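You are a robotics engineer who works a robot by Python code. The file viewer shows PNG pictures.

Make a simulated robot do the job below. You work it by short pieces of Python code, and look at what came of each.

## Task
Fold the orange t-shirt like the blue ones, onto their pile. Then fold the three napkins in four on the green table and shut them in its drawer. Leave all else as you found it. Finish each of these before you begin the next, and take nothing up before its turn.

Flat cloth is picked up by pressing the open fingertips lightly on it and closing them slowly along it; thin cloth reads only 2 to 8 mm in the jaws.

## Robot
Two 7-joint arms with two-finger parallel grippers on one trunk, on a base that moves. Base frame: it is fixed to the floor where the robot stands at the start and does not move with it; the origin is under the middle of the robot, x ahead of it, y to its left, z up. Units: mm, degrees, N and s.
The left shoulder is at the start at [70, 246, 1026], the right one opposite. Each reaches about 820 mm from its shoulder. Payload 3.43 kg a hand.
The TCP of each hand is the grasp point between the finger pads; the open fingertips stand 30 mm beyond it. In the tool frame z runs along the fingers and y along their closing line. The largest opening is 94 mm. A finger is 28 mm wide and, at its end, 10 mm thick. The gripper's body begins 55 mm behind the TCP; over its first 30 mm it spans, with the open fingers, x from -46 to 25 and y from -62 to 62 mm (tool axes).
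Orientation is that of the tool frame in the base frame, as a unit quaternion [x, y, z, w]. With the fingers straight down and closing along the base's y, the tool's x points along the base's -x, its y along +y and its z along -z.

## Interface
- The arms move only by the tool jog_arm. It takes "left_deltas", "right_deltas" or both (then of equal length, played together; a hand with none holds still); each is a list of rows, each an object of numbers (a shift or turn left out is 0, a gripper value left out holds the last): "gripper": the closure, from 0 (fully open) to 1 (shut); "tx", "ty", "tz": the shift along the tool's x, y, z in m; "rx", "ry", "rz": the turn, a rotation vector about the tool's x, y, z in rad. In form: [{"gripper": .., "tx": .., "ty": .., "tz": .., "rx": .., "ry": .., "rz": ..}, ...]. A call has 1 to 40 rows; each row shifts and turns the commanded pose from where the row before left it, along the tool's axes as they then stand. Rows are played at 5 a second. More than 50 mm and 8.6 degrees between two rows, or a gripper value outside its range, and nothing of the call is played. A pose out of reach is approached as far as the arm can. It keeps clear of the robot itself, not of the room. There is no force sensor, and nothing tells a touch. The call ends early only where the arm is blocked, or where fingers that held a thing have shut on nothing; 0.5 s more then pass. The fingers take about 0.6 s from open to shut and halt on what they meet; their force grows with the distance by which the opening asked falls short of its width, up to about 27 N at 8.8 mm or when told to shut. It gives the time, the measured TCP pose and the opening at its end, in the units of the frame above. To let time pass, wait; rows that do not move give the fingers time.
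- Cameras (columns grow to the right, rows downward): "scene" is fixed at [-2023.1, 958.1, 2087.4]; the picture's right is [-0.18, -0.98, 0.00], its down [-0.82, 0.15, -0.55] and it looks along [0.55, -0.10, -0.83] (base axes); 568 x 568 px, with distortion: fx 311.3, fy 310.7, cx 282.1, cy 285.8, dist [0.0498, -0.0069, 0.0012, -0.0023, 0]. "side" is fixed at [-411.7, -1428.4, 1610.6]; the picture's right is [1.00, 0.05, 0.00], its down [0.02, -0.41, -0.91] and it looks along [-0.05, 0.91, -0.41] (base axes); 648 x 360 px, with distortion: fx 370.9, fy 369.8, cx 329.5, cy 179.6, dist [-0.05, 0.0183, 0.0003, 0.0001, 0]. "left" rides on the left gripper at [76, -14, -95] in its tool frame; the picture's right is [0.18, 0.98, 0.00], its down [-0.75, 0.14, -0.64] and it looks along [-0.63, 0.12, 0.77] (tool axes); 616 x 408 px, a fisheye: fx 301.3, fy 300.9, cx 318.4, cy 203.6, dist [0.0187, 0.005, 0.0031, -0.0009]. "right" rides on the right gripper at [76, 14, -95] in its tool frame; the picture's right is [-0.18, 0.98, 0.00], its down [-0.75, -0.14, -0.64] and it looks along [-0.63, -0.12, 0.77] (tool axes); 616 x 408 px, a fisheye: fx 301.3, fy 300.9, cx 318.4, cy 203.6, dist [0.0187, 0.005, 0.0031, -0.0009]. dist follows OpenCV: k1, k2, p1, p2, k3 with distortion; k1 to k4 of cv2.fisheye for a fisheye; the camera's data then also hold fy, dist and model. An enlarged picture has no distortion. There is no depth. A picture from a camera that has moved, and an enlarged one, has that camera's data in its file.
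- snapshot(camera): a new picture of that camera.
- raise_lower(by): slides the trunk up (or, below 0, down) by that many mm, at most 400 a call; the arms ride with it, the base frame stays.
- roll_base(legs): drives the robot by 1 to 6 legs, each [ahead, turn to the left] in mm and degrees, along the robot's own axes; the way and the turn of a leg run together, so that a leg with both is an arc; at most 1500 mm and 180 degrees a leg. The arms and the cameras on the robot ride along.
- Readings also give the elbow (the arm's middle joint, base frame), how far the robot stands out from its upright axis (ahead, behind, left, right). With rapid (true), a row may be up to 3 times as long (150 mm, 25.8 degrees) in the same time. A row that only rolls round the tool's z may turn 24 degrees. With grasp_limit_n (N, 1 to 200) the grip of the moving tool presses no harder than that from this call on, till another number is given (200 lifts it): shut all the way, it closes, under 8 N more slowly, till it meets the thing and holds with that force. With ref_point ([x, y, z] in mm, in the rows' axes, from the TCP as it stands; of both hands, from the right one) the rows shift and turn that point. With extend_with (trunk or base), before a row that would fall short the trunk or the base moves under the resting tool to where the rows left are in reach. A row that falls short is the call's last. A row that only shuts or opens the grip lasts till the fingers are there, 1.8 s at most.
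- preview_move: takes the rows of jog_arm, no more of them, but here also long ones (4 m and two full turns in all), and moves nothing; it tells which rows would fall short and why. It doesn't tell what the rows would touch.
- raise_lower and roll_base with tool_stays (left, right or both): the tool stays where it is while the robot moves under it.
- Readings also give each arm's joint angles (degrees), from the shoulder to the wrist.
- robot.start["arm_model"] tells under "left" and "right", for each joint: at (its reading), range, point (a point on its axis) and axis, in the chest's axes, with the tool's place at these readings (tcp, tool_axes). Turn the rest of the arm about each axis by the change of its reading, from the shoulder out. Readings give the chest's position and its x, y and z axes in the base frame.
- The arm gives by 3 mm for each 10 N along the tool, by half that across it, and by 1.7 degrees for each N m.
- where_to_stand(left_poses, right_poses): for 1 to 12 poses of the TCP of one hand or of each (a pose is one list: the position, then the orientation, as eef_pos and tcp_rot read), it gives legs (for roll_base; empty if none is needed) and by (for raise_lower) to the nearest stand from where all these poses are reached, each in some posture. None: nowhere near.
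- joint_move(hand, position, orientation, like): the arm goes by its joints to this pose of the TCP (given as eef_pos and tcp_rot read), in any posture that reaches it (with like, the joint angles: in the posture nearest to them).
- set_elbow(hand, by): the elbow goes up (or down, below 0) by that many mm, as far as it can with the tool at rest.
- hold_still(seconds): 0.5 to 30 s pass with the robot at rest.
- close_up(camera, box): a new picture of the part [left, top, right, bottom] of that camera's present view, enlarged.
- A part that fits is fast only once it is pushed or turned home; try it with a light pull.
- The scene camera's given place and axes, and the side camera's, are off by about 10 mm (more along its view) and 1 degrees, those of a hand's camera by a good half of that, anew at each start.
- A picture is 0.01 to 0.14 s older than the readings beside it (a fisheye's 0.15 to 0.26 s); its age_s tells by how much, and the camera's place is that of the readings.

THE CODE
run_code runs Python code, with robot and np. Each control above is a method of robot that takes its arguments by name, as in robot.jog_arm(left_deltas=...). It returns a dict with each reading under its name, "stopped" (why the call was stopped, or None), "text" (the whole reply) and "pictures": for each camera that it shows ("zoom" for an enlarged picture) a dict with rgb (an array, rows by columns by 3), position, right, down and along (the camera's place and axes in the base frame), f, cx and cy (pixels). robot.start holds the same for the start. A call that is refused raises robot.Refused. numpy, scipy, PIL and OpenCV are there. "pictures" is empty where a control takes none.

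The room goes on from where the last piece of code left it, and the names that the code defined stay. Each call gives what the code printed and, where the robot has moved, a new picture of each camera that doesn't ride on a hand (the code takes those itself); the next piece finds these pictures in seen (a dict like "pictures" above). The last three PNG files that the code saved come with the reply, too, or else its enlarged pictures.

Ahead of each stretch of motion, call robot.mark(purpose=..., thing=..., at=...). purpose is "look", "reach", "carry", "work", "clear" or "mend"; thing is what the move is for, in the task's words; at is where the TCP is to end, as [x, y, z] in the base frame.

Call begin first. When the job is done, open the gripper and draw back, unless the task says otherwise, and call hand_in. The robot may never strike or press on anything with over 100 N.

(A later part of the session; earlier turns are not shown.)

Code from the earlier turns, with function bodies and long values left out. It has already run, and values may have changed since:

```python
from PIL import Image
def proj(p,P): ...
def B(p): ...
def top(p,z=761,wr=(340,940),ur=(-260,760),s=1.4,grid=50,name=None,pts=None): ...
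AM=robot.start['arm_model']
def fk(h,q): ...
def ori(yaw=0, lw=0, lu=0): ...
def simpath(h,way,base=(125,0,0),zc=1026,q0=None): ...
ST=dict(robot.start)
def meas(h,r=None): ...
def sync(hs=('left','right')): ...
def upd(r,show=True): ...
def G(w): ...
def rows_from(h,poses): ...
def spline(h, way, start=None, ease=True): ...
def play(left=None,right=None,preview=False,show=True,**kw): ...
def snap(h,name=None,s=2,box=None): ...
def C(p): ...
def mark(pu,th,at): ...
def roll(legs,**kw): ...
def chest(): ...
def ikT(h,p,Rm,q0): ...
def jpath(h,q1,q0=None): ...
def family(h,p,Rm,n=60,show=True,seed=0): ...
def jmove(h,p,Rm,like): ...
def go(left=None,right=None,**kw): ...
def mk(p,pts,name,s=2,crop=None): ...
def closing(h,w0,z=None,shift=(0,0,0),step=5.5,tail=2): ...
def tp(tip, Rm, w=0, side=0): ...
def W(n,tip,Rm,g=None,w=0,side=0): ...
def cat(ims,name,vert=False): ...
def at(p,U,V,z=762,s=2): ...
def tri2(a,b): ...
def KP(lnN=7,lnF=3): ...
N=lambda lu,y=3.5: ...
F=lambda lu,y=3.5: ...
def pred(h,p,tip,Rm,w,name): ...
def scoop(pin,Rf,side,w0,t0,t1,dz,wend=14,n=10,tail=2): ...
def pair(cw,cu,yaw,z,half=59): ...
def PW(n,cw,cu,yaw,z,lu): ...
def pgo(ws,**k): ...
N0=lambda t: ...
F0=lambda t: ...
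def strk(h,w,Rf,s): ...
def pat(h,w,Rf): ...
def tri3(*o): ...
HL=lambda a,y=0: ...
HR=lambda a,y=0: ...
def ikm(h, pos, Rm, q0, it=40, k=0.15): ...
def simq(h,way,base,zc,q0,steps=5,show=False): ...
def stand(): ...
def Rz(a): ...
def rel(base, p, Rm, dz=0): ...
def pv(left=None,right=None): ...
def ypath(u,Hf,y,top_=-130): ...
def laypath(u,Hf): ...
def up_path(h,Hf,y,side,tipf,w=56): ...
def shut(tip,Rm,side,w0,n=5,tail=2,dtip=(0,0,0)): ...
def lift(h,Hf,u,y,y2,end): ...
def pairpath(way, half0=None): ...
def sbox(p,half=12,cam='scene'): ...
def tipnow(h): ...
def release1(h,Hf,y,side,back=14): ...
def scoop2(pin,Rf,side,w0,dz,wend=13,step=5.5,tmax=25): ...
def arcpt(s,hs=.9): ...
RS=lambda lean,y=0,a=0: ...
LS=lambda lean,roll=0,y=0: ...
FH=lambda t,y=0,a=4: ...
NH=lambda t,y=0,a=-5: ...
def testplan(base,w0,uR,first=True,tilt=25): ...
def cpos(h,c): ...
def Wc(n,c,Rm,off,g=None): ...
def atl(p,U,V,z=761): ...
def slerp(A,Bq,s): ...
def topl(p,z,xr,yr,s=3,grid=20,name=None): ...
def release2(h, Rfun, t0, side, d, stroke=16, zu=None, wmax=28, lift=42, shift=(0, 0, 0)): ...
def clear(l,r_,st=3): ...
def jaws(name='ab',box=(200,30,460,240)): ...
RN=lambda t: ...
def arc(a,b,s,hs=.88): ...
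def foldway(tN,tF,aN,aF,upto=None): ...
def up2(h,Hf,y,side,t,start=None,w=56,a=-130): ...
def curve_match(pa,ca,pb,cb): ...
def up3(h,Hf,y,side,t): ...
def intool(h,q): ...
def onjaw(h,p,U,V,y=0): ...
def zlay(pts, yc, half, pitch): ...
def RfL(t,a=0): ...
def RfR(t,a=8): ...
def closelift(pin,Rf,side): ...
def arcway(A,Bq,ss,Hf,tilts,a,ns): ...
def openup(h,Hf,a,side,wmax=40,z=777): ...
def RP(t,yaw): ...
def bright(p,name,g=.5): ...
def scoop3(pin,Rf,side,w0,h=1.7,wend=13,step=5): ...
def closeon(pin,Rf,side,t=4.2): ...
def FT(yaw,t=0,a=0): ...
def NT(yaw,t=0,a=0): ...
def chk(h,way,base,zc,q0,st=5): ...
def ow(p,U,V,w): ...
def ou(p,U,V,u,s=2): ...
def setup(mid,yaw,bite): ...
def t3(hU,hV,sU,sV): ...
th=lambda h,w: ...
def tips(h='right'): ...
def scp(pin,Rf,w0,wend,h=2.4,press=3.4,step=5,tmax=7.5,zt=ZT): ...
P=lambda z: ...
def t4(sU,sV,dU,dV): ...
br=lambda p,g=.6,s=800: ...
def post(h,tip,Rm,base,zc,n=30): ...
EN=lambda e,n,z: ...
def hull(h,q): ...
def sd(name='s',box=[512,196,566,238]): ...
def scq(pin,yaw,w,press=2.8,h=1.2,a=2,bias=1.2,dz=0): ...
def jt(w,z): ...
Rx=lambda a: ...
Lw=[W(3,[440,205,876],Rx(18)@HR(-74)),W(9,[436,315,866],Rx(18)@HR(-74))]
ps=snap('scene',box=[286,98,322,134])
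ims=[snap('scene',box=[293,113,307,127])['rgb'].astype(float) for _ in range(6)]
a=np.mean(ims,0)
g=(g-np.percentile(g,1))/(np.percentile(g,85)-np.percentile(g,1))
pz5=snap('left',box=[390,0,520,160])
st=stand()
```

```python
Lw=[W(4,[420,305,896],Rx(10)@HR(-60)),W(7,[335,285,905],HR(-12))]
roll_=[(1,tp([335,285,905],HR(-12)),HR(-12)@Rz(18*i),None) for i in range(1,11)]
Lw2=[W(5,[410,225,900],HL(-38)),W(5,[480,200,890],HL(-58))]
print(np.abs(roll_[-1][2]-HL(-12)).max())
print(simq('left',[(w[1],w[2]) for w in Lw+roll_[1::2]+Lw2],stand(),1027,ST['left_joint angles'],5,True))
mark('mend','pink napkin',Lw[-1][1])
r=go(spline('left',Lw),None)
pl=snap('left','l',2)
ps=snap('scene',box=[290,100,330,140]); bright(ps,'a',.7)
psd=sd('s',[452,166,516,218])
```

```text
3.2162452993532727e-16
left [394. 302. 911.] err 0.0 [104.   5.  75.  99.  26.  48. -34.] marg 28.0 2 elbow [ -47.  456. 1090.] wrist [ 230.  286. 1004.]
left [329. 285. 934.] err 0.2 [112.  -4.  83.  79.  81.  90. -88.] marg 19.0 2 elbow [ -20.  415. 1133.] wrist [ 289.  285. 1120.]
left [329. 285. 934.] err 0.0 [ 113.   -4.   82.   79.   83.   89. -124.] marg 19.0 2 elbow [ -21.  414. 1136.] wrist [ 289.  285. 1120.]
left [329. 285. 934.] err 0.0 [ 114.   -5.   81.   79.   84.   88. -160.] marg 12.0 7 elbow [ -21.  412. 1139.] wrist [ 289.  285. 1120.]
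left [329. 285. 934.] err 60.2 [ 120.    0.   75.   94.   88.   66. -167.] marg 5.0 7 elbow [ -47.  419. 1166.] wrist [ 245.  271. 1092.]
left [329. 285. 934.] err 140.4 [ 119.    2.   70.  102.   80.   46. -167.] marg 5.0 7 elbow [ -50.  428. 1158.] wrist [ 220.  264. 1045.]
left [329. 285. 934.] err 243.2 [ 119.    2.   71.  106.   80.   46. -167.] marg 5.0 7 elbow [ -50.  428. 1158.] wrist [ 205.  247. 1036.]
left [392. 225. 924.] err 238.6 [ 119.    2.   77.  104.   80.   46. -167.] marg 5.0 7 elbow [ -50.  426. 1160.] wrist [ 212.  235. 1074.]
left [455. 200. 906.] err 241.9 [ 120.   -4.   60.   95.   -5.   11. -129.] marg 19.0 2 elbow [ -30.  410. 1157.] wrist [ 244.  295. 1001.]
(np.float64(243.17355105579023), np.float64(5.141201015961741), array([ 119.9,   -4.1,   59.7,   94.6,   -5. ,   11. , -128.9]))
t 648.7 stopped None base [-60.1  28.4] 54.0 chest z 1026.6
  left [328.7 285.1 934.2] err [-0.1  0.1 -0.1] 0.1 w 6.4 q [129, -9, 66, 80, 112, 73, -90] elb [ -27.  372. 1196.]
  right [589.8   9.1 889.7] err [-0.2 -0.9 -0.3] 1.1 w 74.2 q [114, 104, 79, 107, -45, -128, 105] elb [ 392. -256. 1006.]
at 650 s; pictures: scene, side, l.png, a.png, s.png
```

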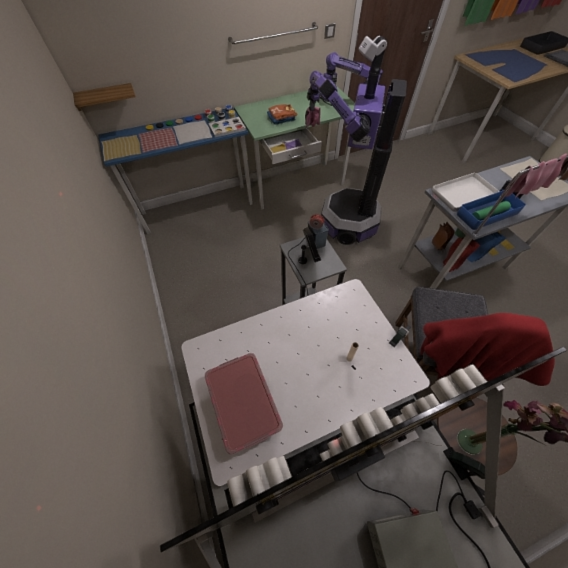

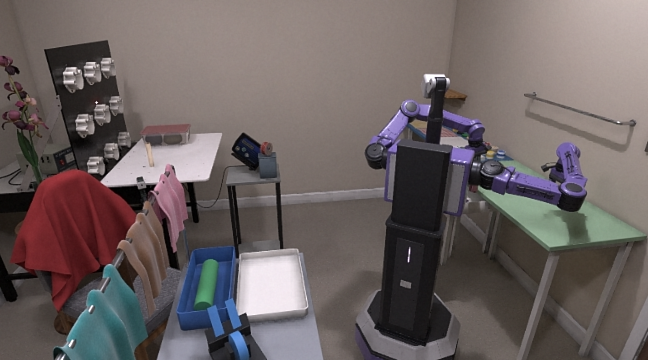

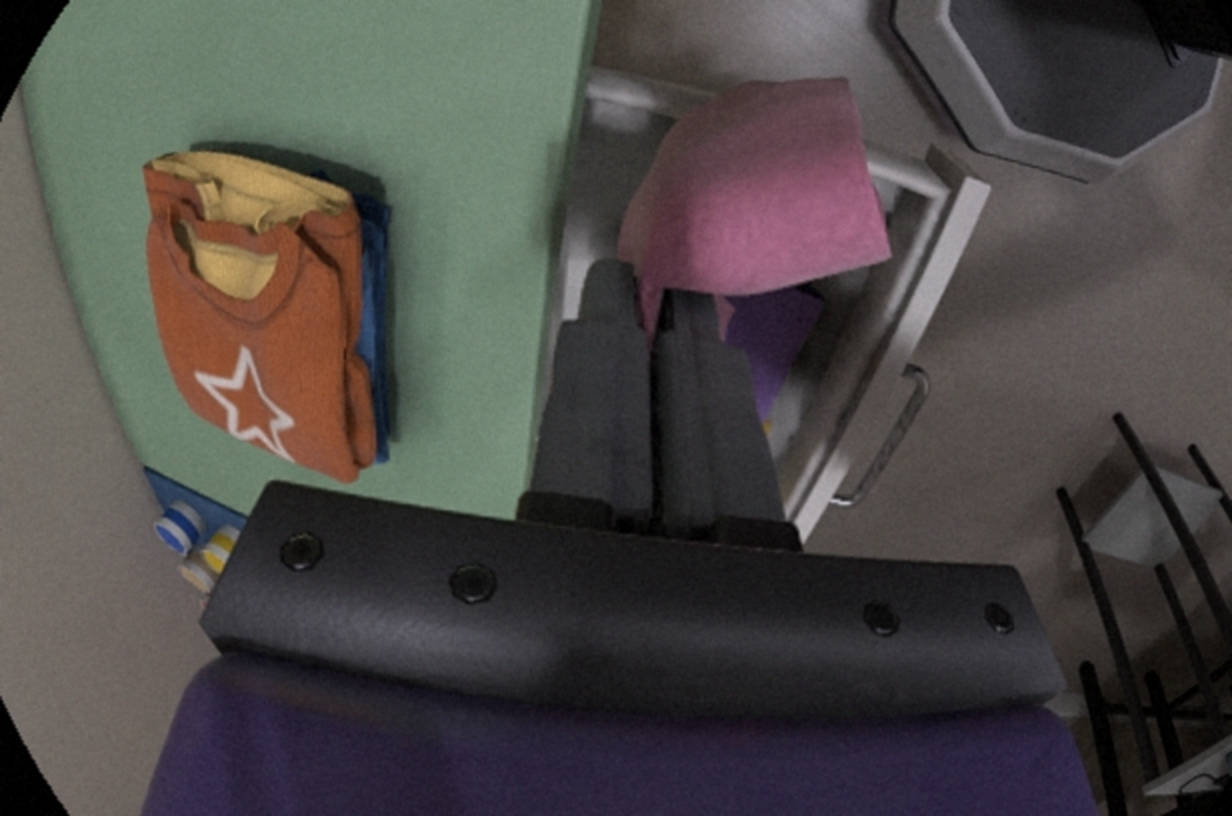

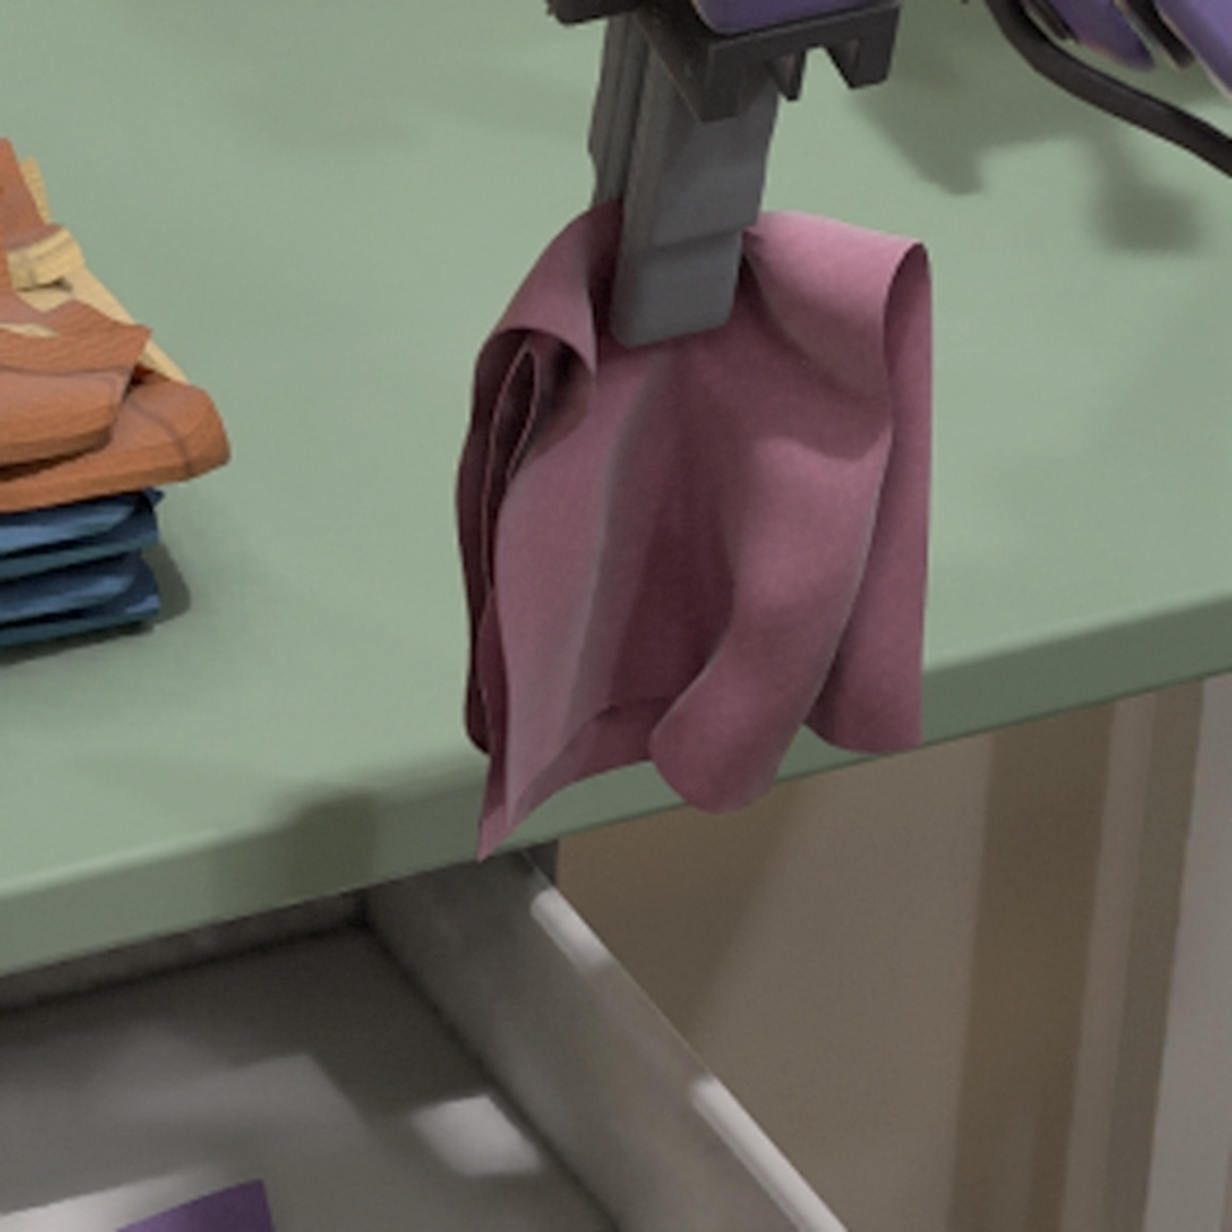

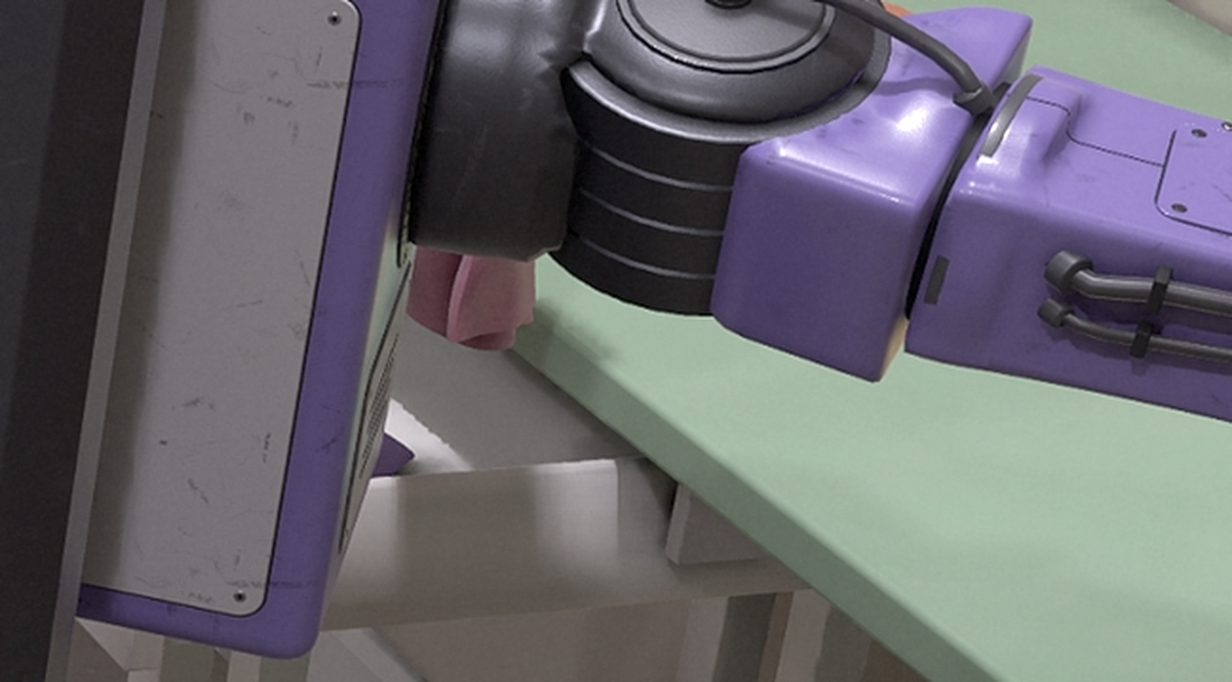

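```python
p0=tp([335,285,905],HR(-12))
roll_=[(p0,HR(-12)@Rz(-a),None) for a in (10,28,48,68,88,108,128,148,168,180)]
Lw2=[W(5,[400,235,903],HL(-36)),W(5,[470,205,893],HL(-56))]
L2=spline('left',Lw2,start=(p0,HL(-12),1.0))
Lw3=[W(4,[440,200,868],HL(-58)),W(5,[408,198,815],HL(-62)),W(5,[392,198,770],HL(-66))]
L3=spline('left',Lw3,start=(L2[-1][0],L2[-1][1],1.0))
print(simq('left',[(w[0],w[1]) for w in roll_[1::2]]+[(w[1],w[2]) for w in Lw2+Lw3],stand(),1027,ST['left_joint angles'],5,True))
r=play(roll_+L2+L3,None,preview=True)
print({k:v for k,v in r.items() if k not in('pictures','text')})
```

```text
left [329. 285. 934.] err 0.2 [111.  -4.  84.  79.  80.  91. -60.] marg 19.0 2 elbow [ -20.  417. 1129.] wrist [ 289.  285. 1120.]
left [329. 285. 934.] err 0.0 [110.  -4.  85.  79.  78.  92. -20.] marg 19.0 2 elbow [ -19.  418. 1124.] wrist [ 289.  285. 1120.]
left [329. 285. 934.] err 0.0 [109.  -4.  86.  79.  75.  94.  19.] marg 19.0 2 elbow [ -18.  421. 1117.] wrist [ 289.  285. 1120.]
left [329. 285. 934.] err 0.0 [107.  -4.  88.  79.  72.  96.  59.] marg 19.0 2 elbow [ -17.  423. 1110.] wrist [ 289.  285. 1120.]
left [329. 285. 934.] err 0.0 [105.  -4.  90.  79.  70.  97.  90.] marg 19.0 2 elbow [ -16.  425. 1103.] wrist [ 289.  285. 1120.]
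left [382. 235. 927.] err 0.0 [ 98.  -5.  92.  88.  52.  76. 114.] marg 18.0 2 elbow [  -6.  425. 1069.] wrist [ 271.  235. 1081.]
left [445. 205. 910.] err 0.0 [ 87. -12.  91.  83.  27.  61. 130.] marg 11.0 2 elbow [  16.  402. 1011.] wrist [ 288.  205. 1016.]
left [415. 200. 884.] err 0.2 [ 77.  -7.  92.  93.  13.  66. 130.] marg 16.0 2 elbow [ -3. 416. 966.] wrist [253. 200. 985.]
left [382. 198. 829.] err 0.0 [ 61.  -1.  92. 100.  -5.  66. 130.] marg 22.0 2 elbow [-41. 414. 888.] wrist [214. 198. 918.]
left [365. 198. 782.] err 0.0 [ 48.   3.  93. 101. -17.  59. 130.] marg 26.0 2 elbow [-79. 396. 833.] wrist [191. 198. 859.]
(np.float64(0.1930253925076063), np.float64(11.286906952336333), array([ 47.9,   2.9,  93.1, 101.2, -17. ,  58.9, 130.1]))
left_deltas 34 rows, max 17.7 20.0
every row is in reach
{'stopped': None, 'every row is in reach': ''}
at 650 s; pictures: scene, side
```

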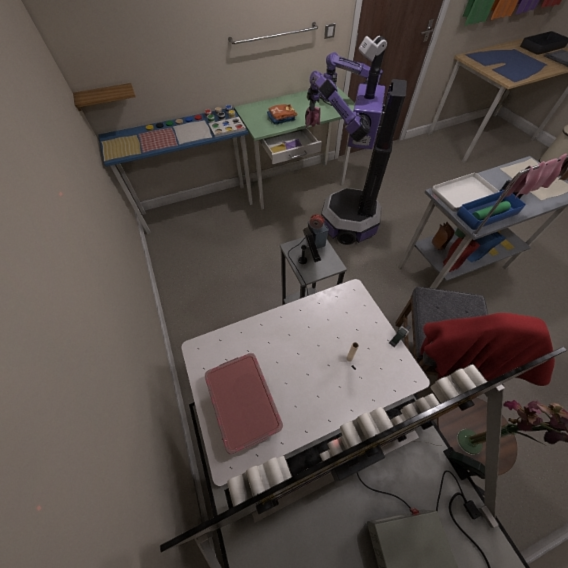

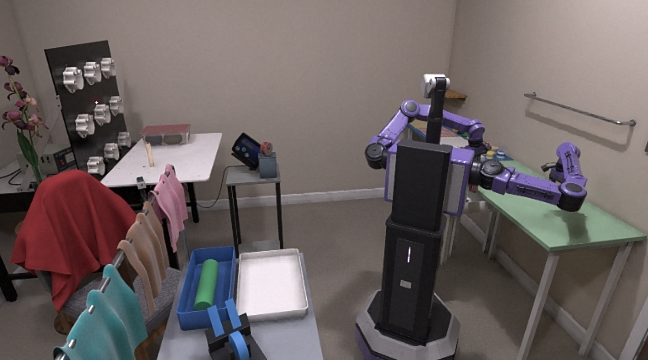

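```python
mark('mend','pink napkin',Lw2[-1][1])
r=go(roll_+L2,None)
pl=snap('left','l',2)
ps=snap('scene',box=[296,92,332,128]); bright(ps,'a',.7)
psd=sd('s',[478,172,532,220])
```

```text
t 654.8 stopped None base [-60.1  28.4] 54.0 chest z 1027.2
  left [444.9 204.9 909.4] err [-0.2 -0.1 -0.4] 0.1 w 6.4 q [96, -12, 84, 83, 34, 54, 139] elb [  17.  402. 1052.]
  right [589.7   9.3 889.8] err [-0.3 -0.7 -0.2] 1.1 w 74.2 q [114, 104, 79, 107, -46, -128, 104] elb [ 392. -256. 1006.]
at 655 s; pictures: scene, side, l.png, a.png, s.png
```

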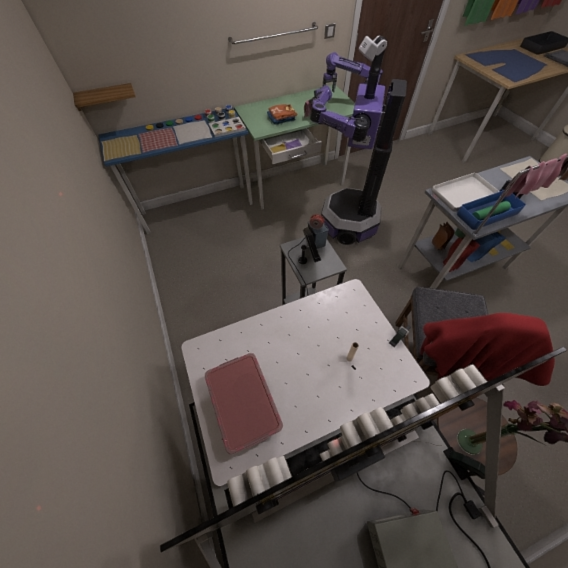

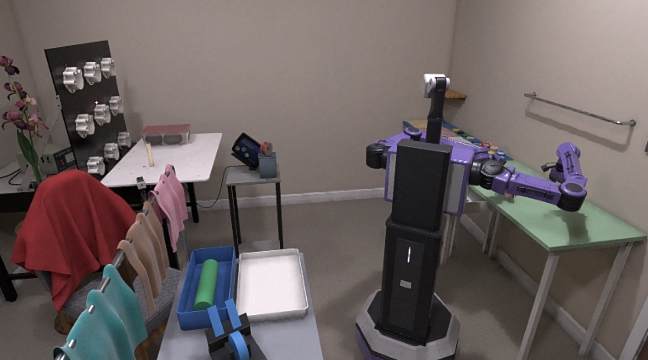

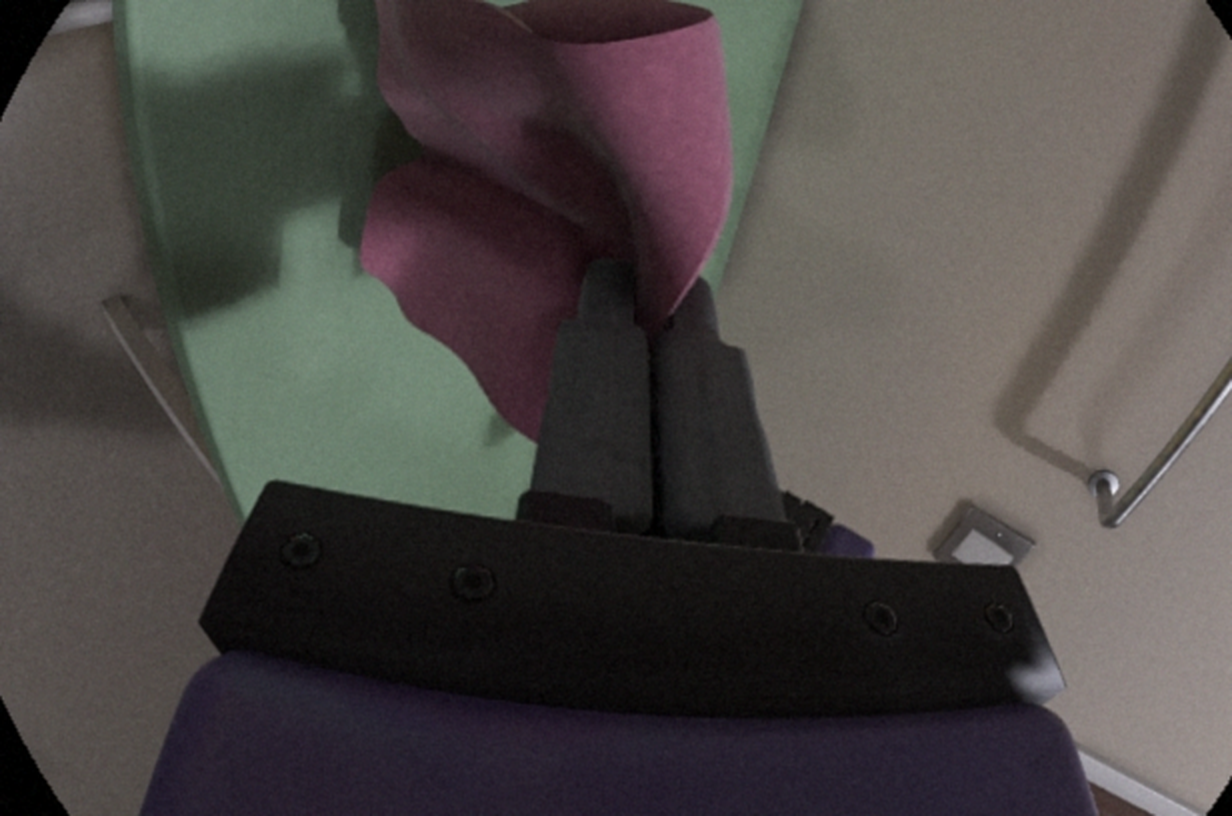

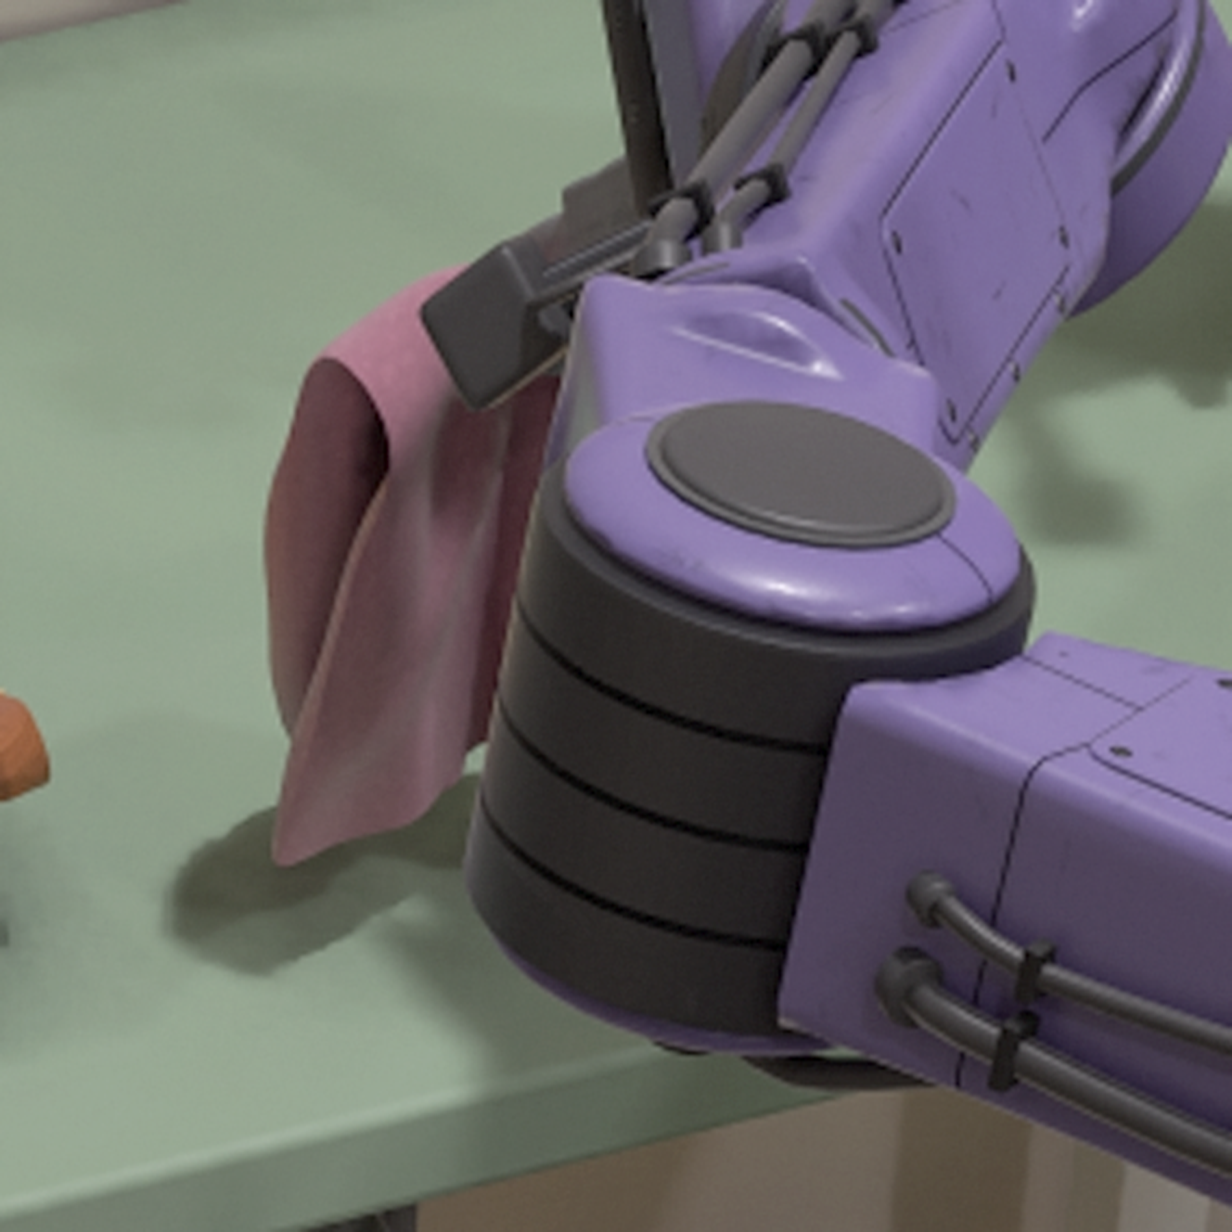

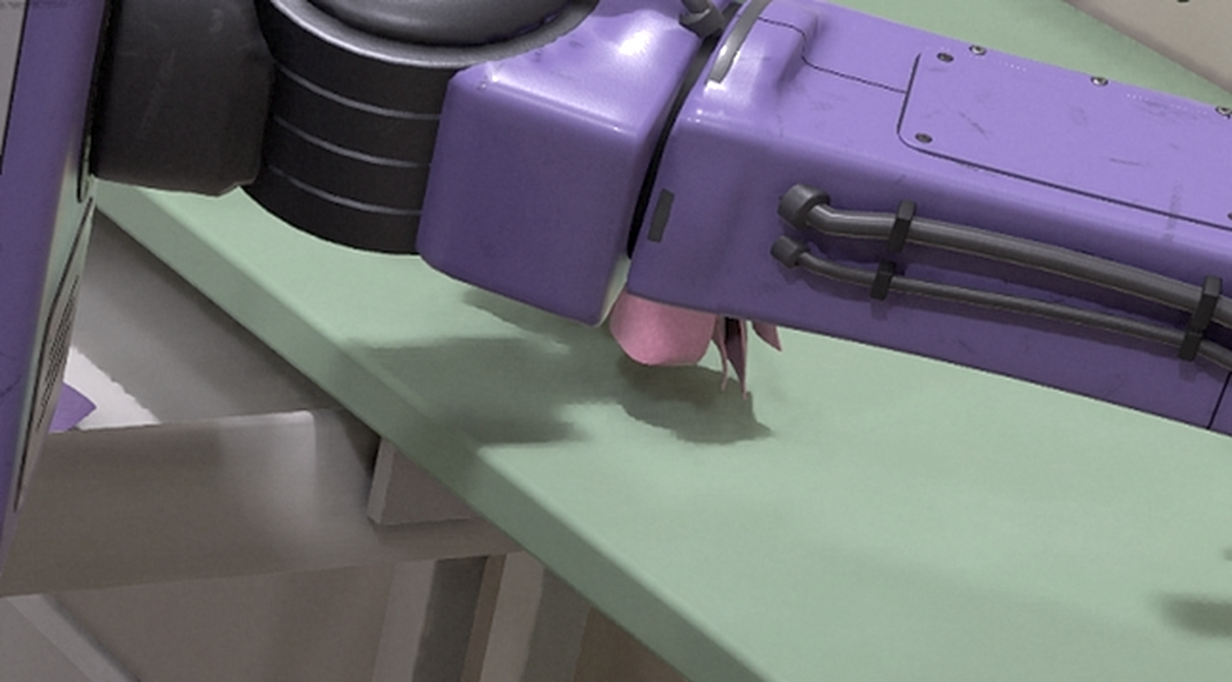

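```python
Lw=[W(3,[452,203,875],HL(-57)),W(3,[424,201,860],HL(-59)),W(3,[398,200,832],HL(-62)),W(3,[382,200,798],HL(-65)),W(3,[376,200,774],HL(-68))]
mark('mend','pink napkin',Lw[-1][1])
r=go(spline('left',Lw),None)
pl=snap('left','l',2)
ps=snap('scene',box=[296,102,332,138]); bright(ps,'a',.7)
psd=sd('s',[478,182,532,222])
```

```text
t 658.7 stopped None base [-60.1  28.4] 54.0 chest z 1026.2
  left [348.4 199.8 784.8] err [ 0.2 -0.2 -0.4] 0.1 w 6.4 q [65, 4, 79, 105, -20, 61, 153] elb [-58. 440. 900.]
  right [589.7   9.3 889.8] err [-0.3 -0.7 -0.2] 1.1 w 74.2 q [114, 104, 79, 107, -45, -128, 105] elb [ 392. -255. 1005.]
at 659 s; pictures: scene, side, l.png, a.png, s.png
```

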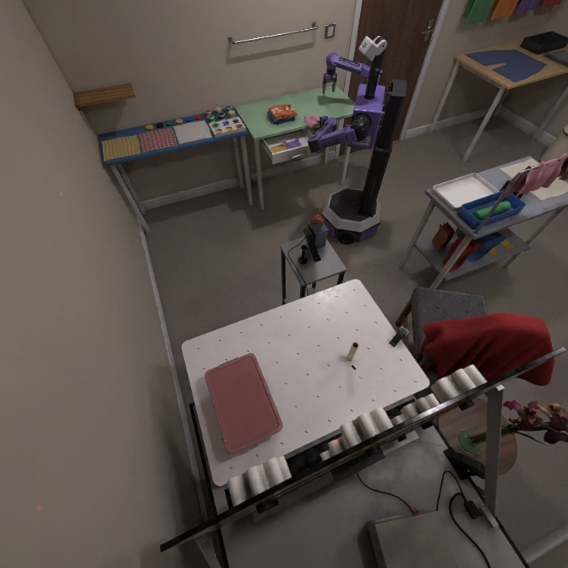

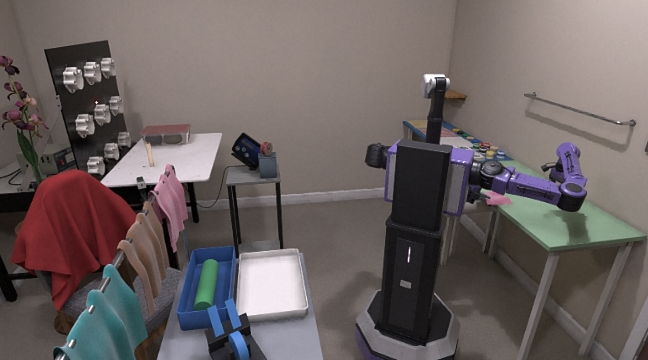

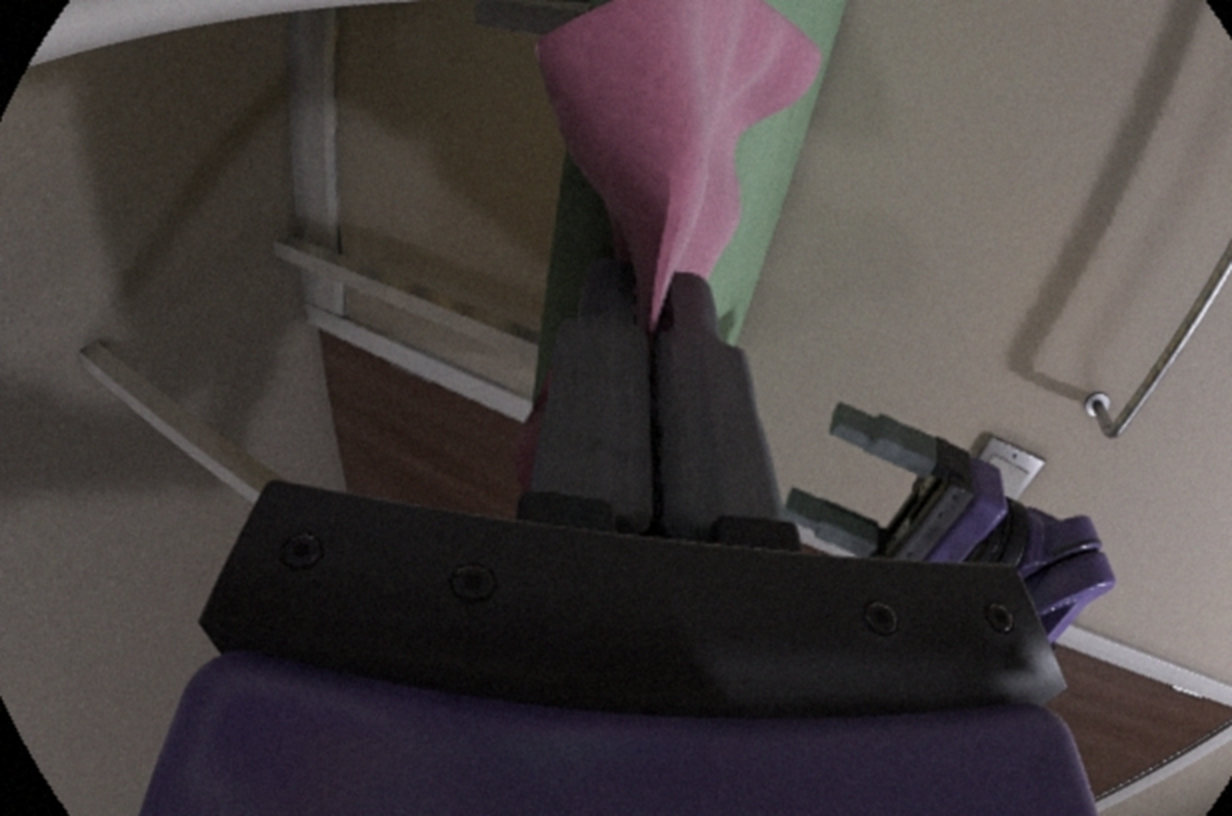

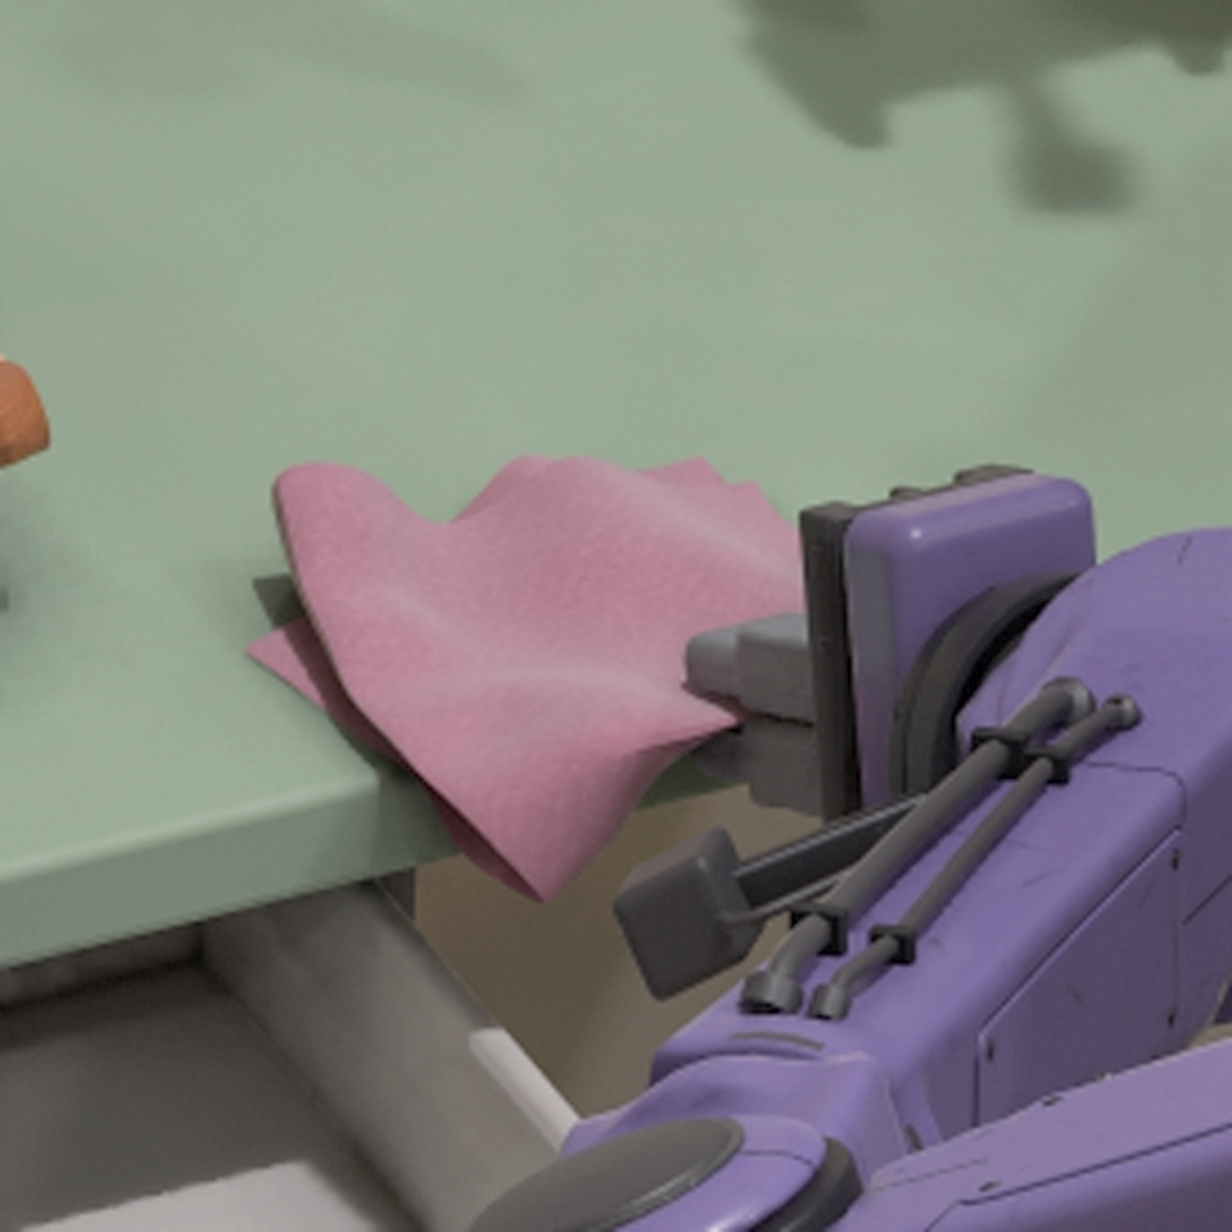

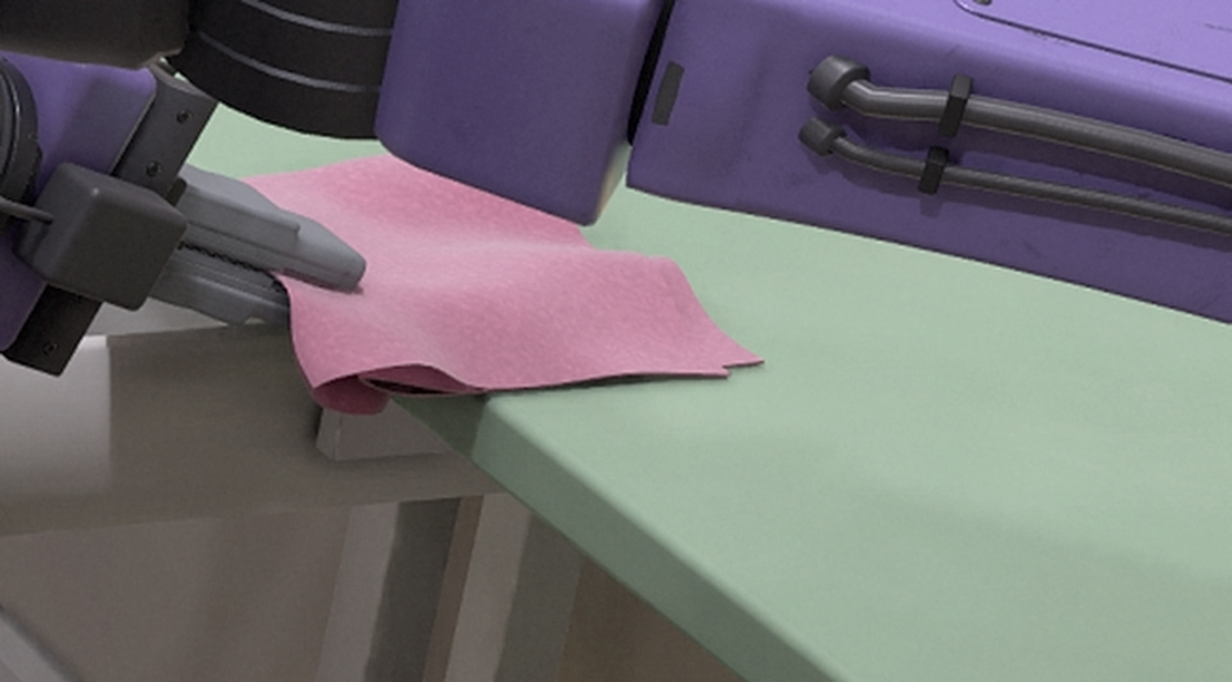

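```python
kb=1232/ps['rgb'].shape[1]; ks=1232/psd['rgb'].shape[1]
print('C3',tri2((psd,764,361,ks),(ps,702,456,kb)),'C4',tri2((psd,727,376,ks),(ps,756,483,kb)))
print('F1',at(ps,248,652,761,kb).round())
print('F2',tri2((pl,820,60,2),(ps,310,463,kb)))
print('hump',tri2((psd,672,260,ks),(ps,525,458,kb)),tri2((psd,672,260,ks),(ps,580,458,kb)))
print('apex',tri2((pl,538,45,2),(ps,541,900,kb)))
print('Ospine near', at(psd,315,388,760,ks).round(), 'I',at(psd,362,380,762,ks).round())
top(C(ps),763,(330,540),(90,330),4.5,20,'t1')
q=snap('side',box=[488,192,518,212]); Image.fromarray((255*(q['rgb']/255.)**.8).astype(np.uint8)).resize((1296,718),Image.LANCZOS).save('s.png')
```

```text
C3 (array([492.8, 152.3, 760.3]), [0.1, 0.1]) C4 (array([476.8, 146.1, 760.1]), [0.3, 0.3])
F1 [458. 286. 761.]
F2 (array([479.4, 262.5, 787.6]), [1.4, 1.4])
hump (array([492.1, 199.3, 770.4]), [0.0, 0.0]) (array([483.8, 189.9, 774.2]), [1.7, 1.7])
apex (array([354.7, 260. , 749. ]), [0.1, 0.1])
Ospine near [351. 158. 760.] I [365. 157. 762.]
at 659 s; pictures: t1.png, s.png
```

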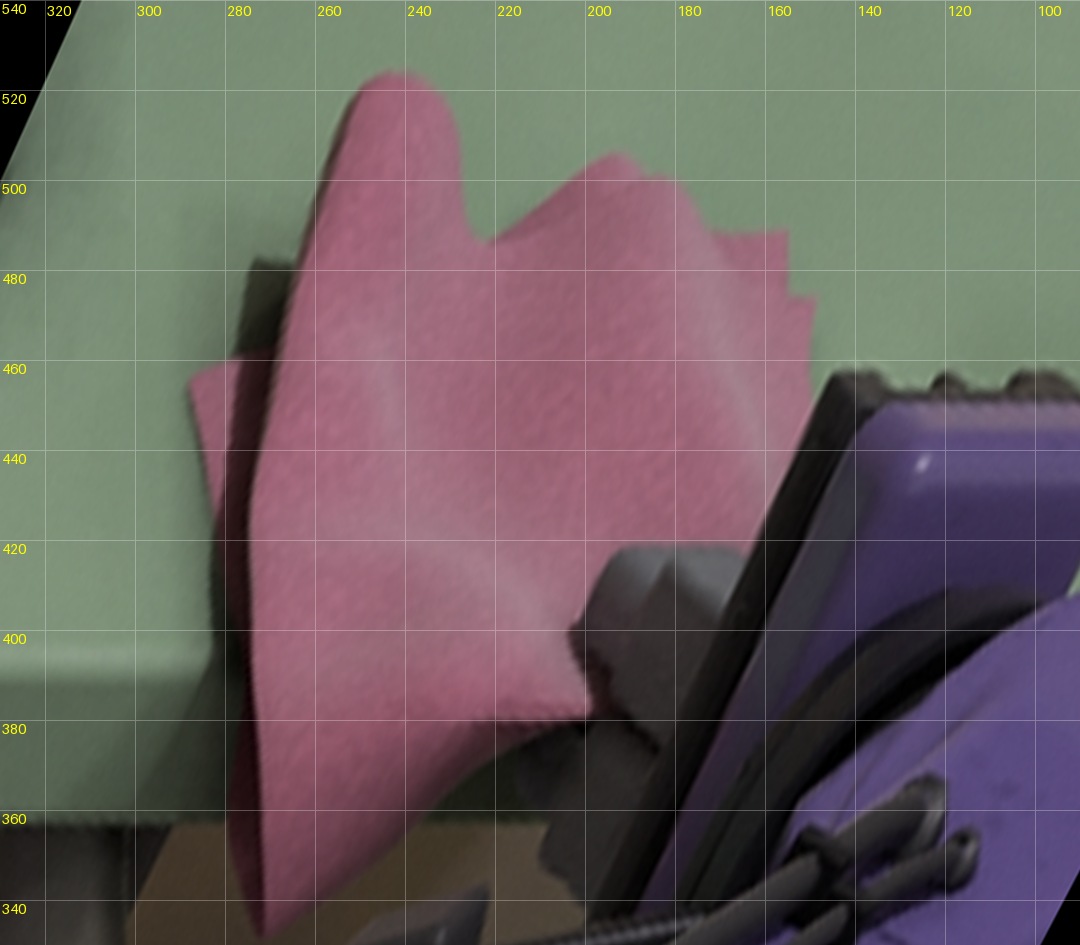

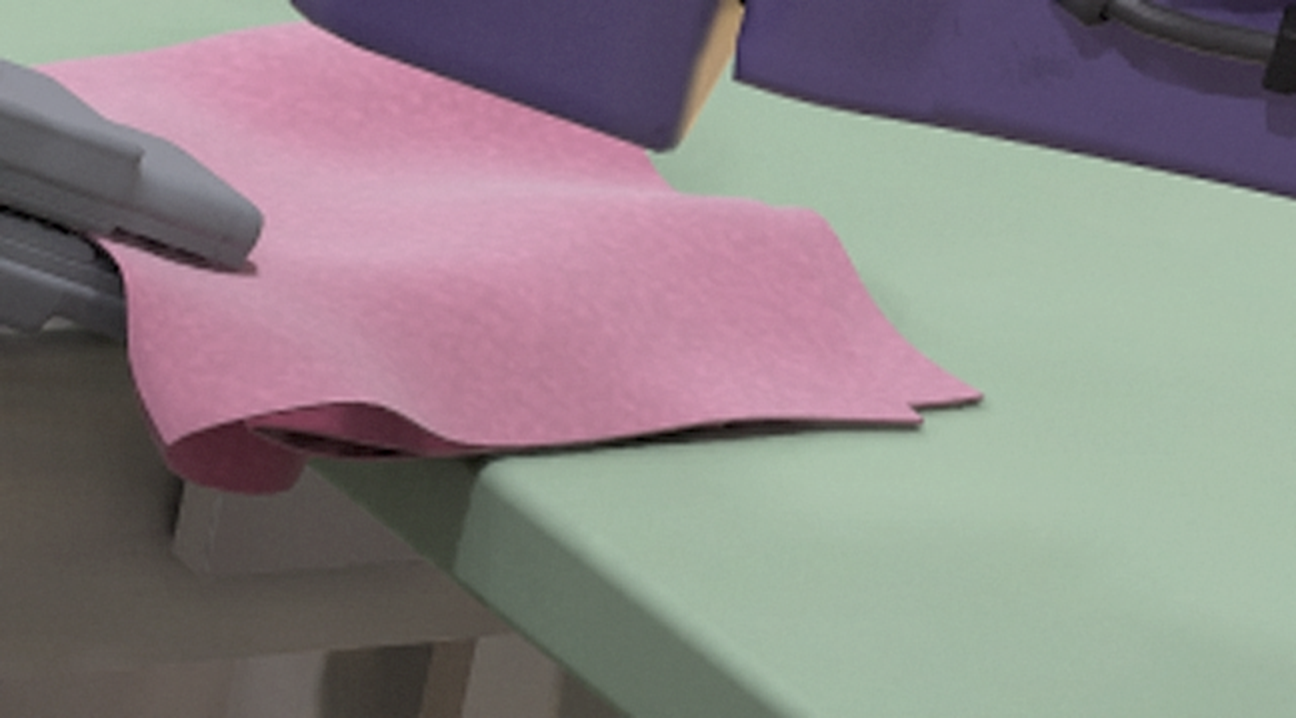

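```python
Rw=[W(8,[585,50,840],FT(-115,0,8),G(84)),W(10,[570,105,800],FT(-40,0,28),G(92))]
print(simq('right',[(w[1],w[2]) for w in Rw],stand(),1027,ST['right_joint angles'],8,True))
mark('look','pink napkin',Rw[-1][1])
r=go(None,spline('right',Rw))
pr=snap('right','r',2)
cp=C(pr); print(proj(cp,B(np.array([[490,150,761],[490,200,765],[470,280,765],[400,150,761.]]))))
```

```text
right [583.  46. 870.] err 0.1 [ 113.  104.   76.  112.  -55. -111.   34.] marg 32.0 4 elbow [ 393. -257. 1005.] wrist [ 572.   22. 1058.]
right [581.  96. 826.] err 0.1 [ 114.   92.   61.   91.  -31. -101.  -57.] marg 53.0 4 elbow [ 428. -213. 1021.] wrist [649.  39. 994.]
(np.float64(0.09161935024964009), np.float64(32.34213480760347), array([ 113.9,   91.7,   61.5,   91.2,  -31.2, -101.5,  -57.4]))
t 662.7 stopped None base [-60.1  28.4] 54.0 chest z 1026.2
  left [348.4 199.8 784.7] err [ 0.2 -0.2 -0.5] 0.1 w 6.4 q [65, 4, 79, 105, -20, 61, 153] elb [-58. 440. 900.]
  right [580.   97.  828.3] err [-0.8  1.1  1.8] 1.5 w 91.2 q [127, 93, 49, 92, -31, -102, -58] elb [ 425. -214. 1016.]
[[352.9 162.4]
 [313.2 188.3]
 [281.4 216.6]
 [412.1 187.4]]
at 663 s; pictures: scene, side, r.png
```

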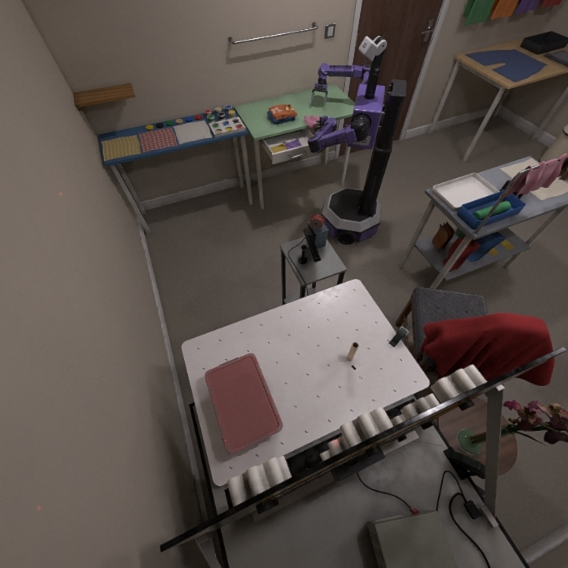

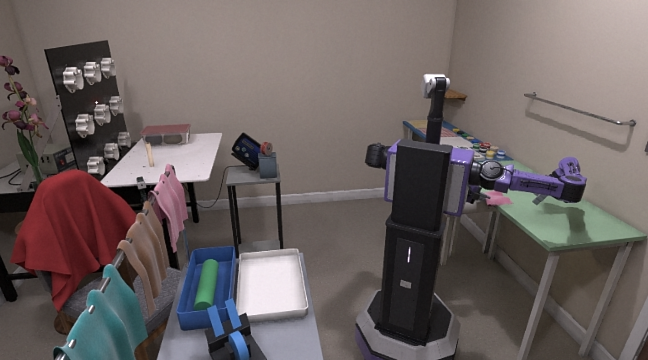

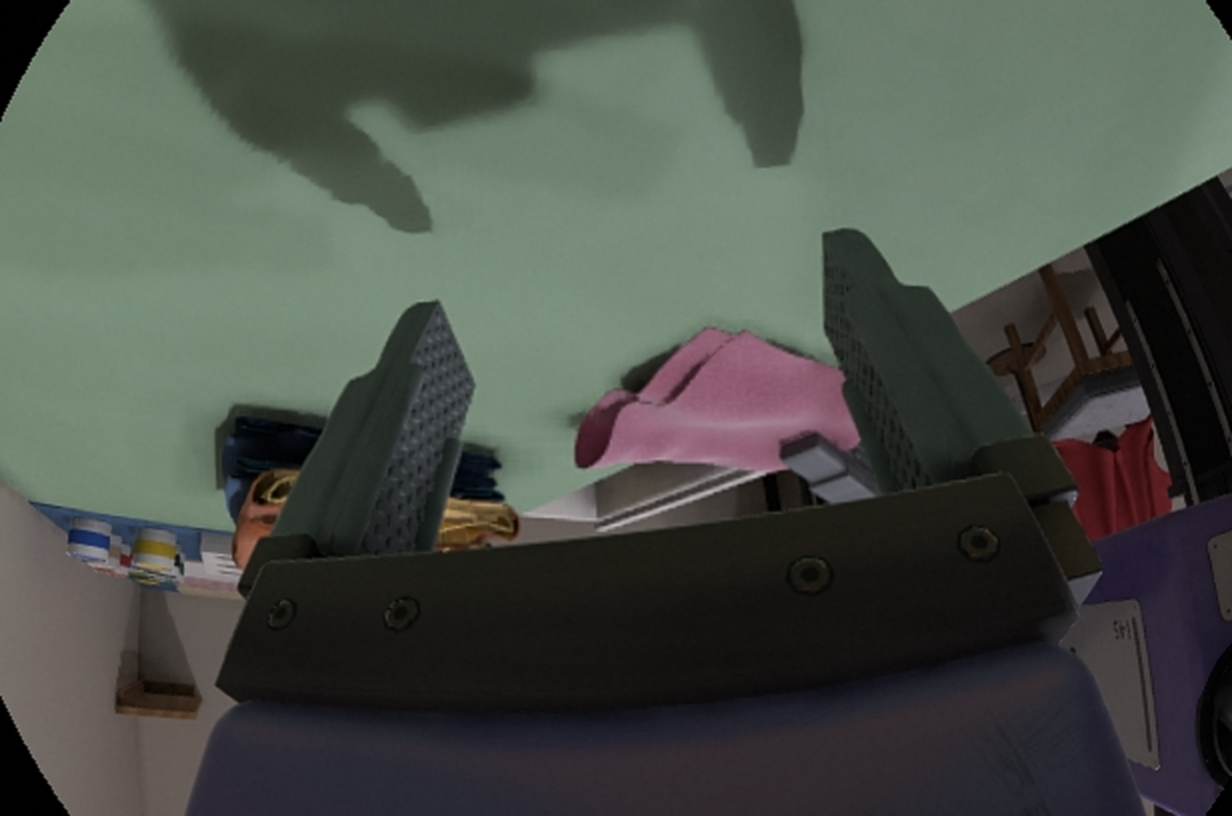

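```python
pzz=snap('right',box=[272,125,432,265])
im=Image.fromarray((255*(pzz['rgb']/255.)**.5).astype(np.uint8)).resize((1232,1232),Image.LANCZOS).rotate(180); im.save('z.png')
pz2=snap('right',box=[285,155,375,235])
im=Image.fromarray((255*(pz2['rgb']/255.)**.4).astype(np.uint8)).resize((1232,1232),Image.LANCZOS).rotate(180); im.save('z2.png')
```

```text
at 663 s; pictures: z.png, z2.png
```

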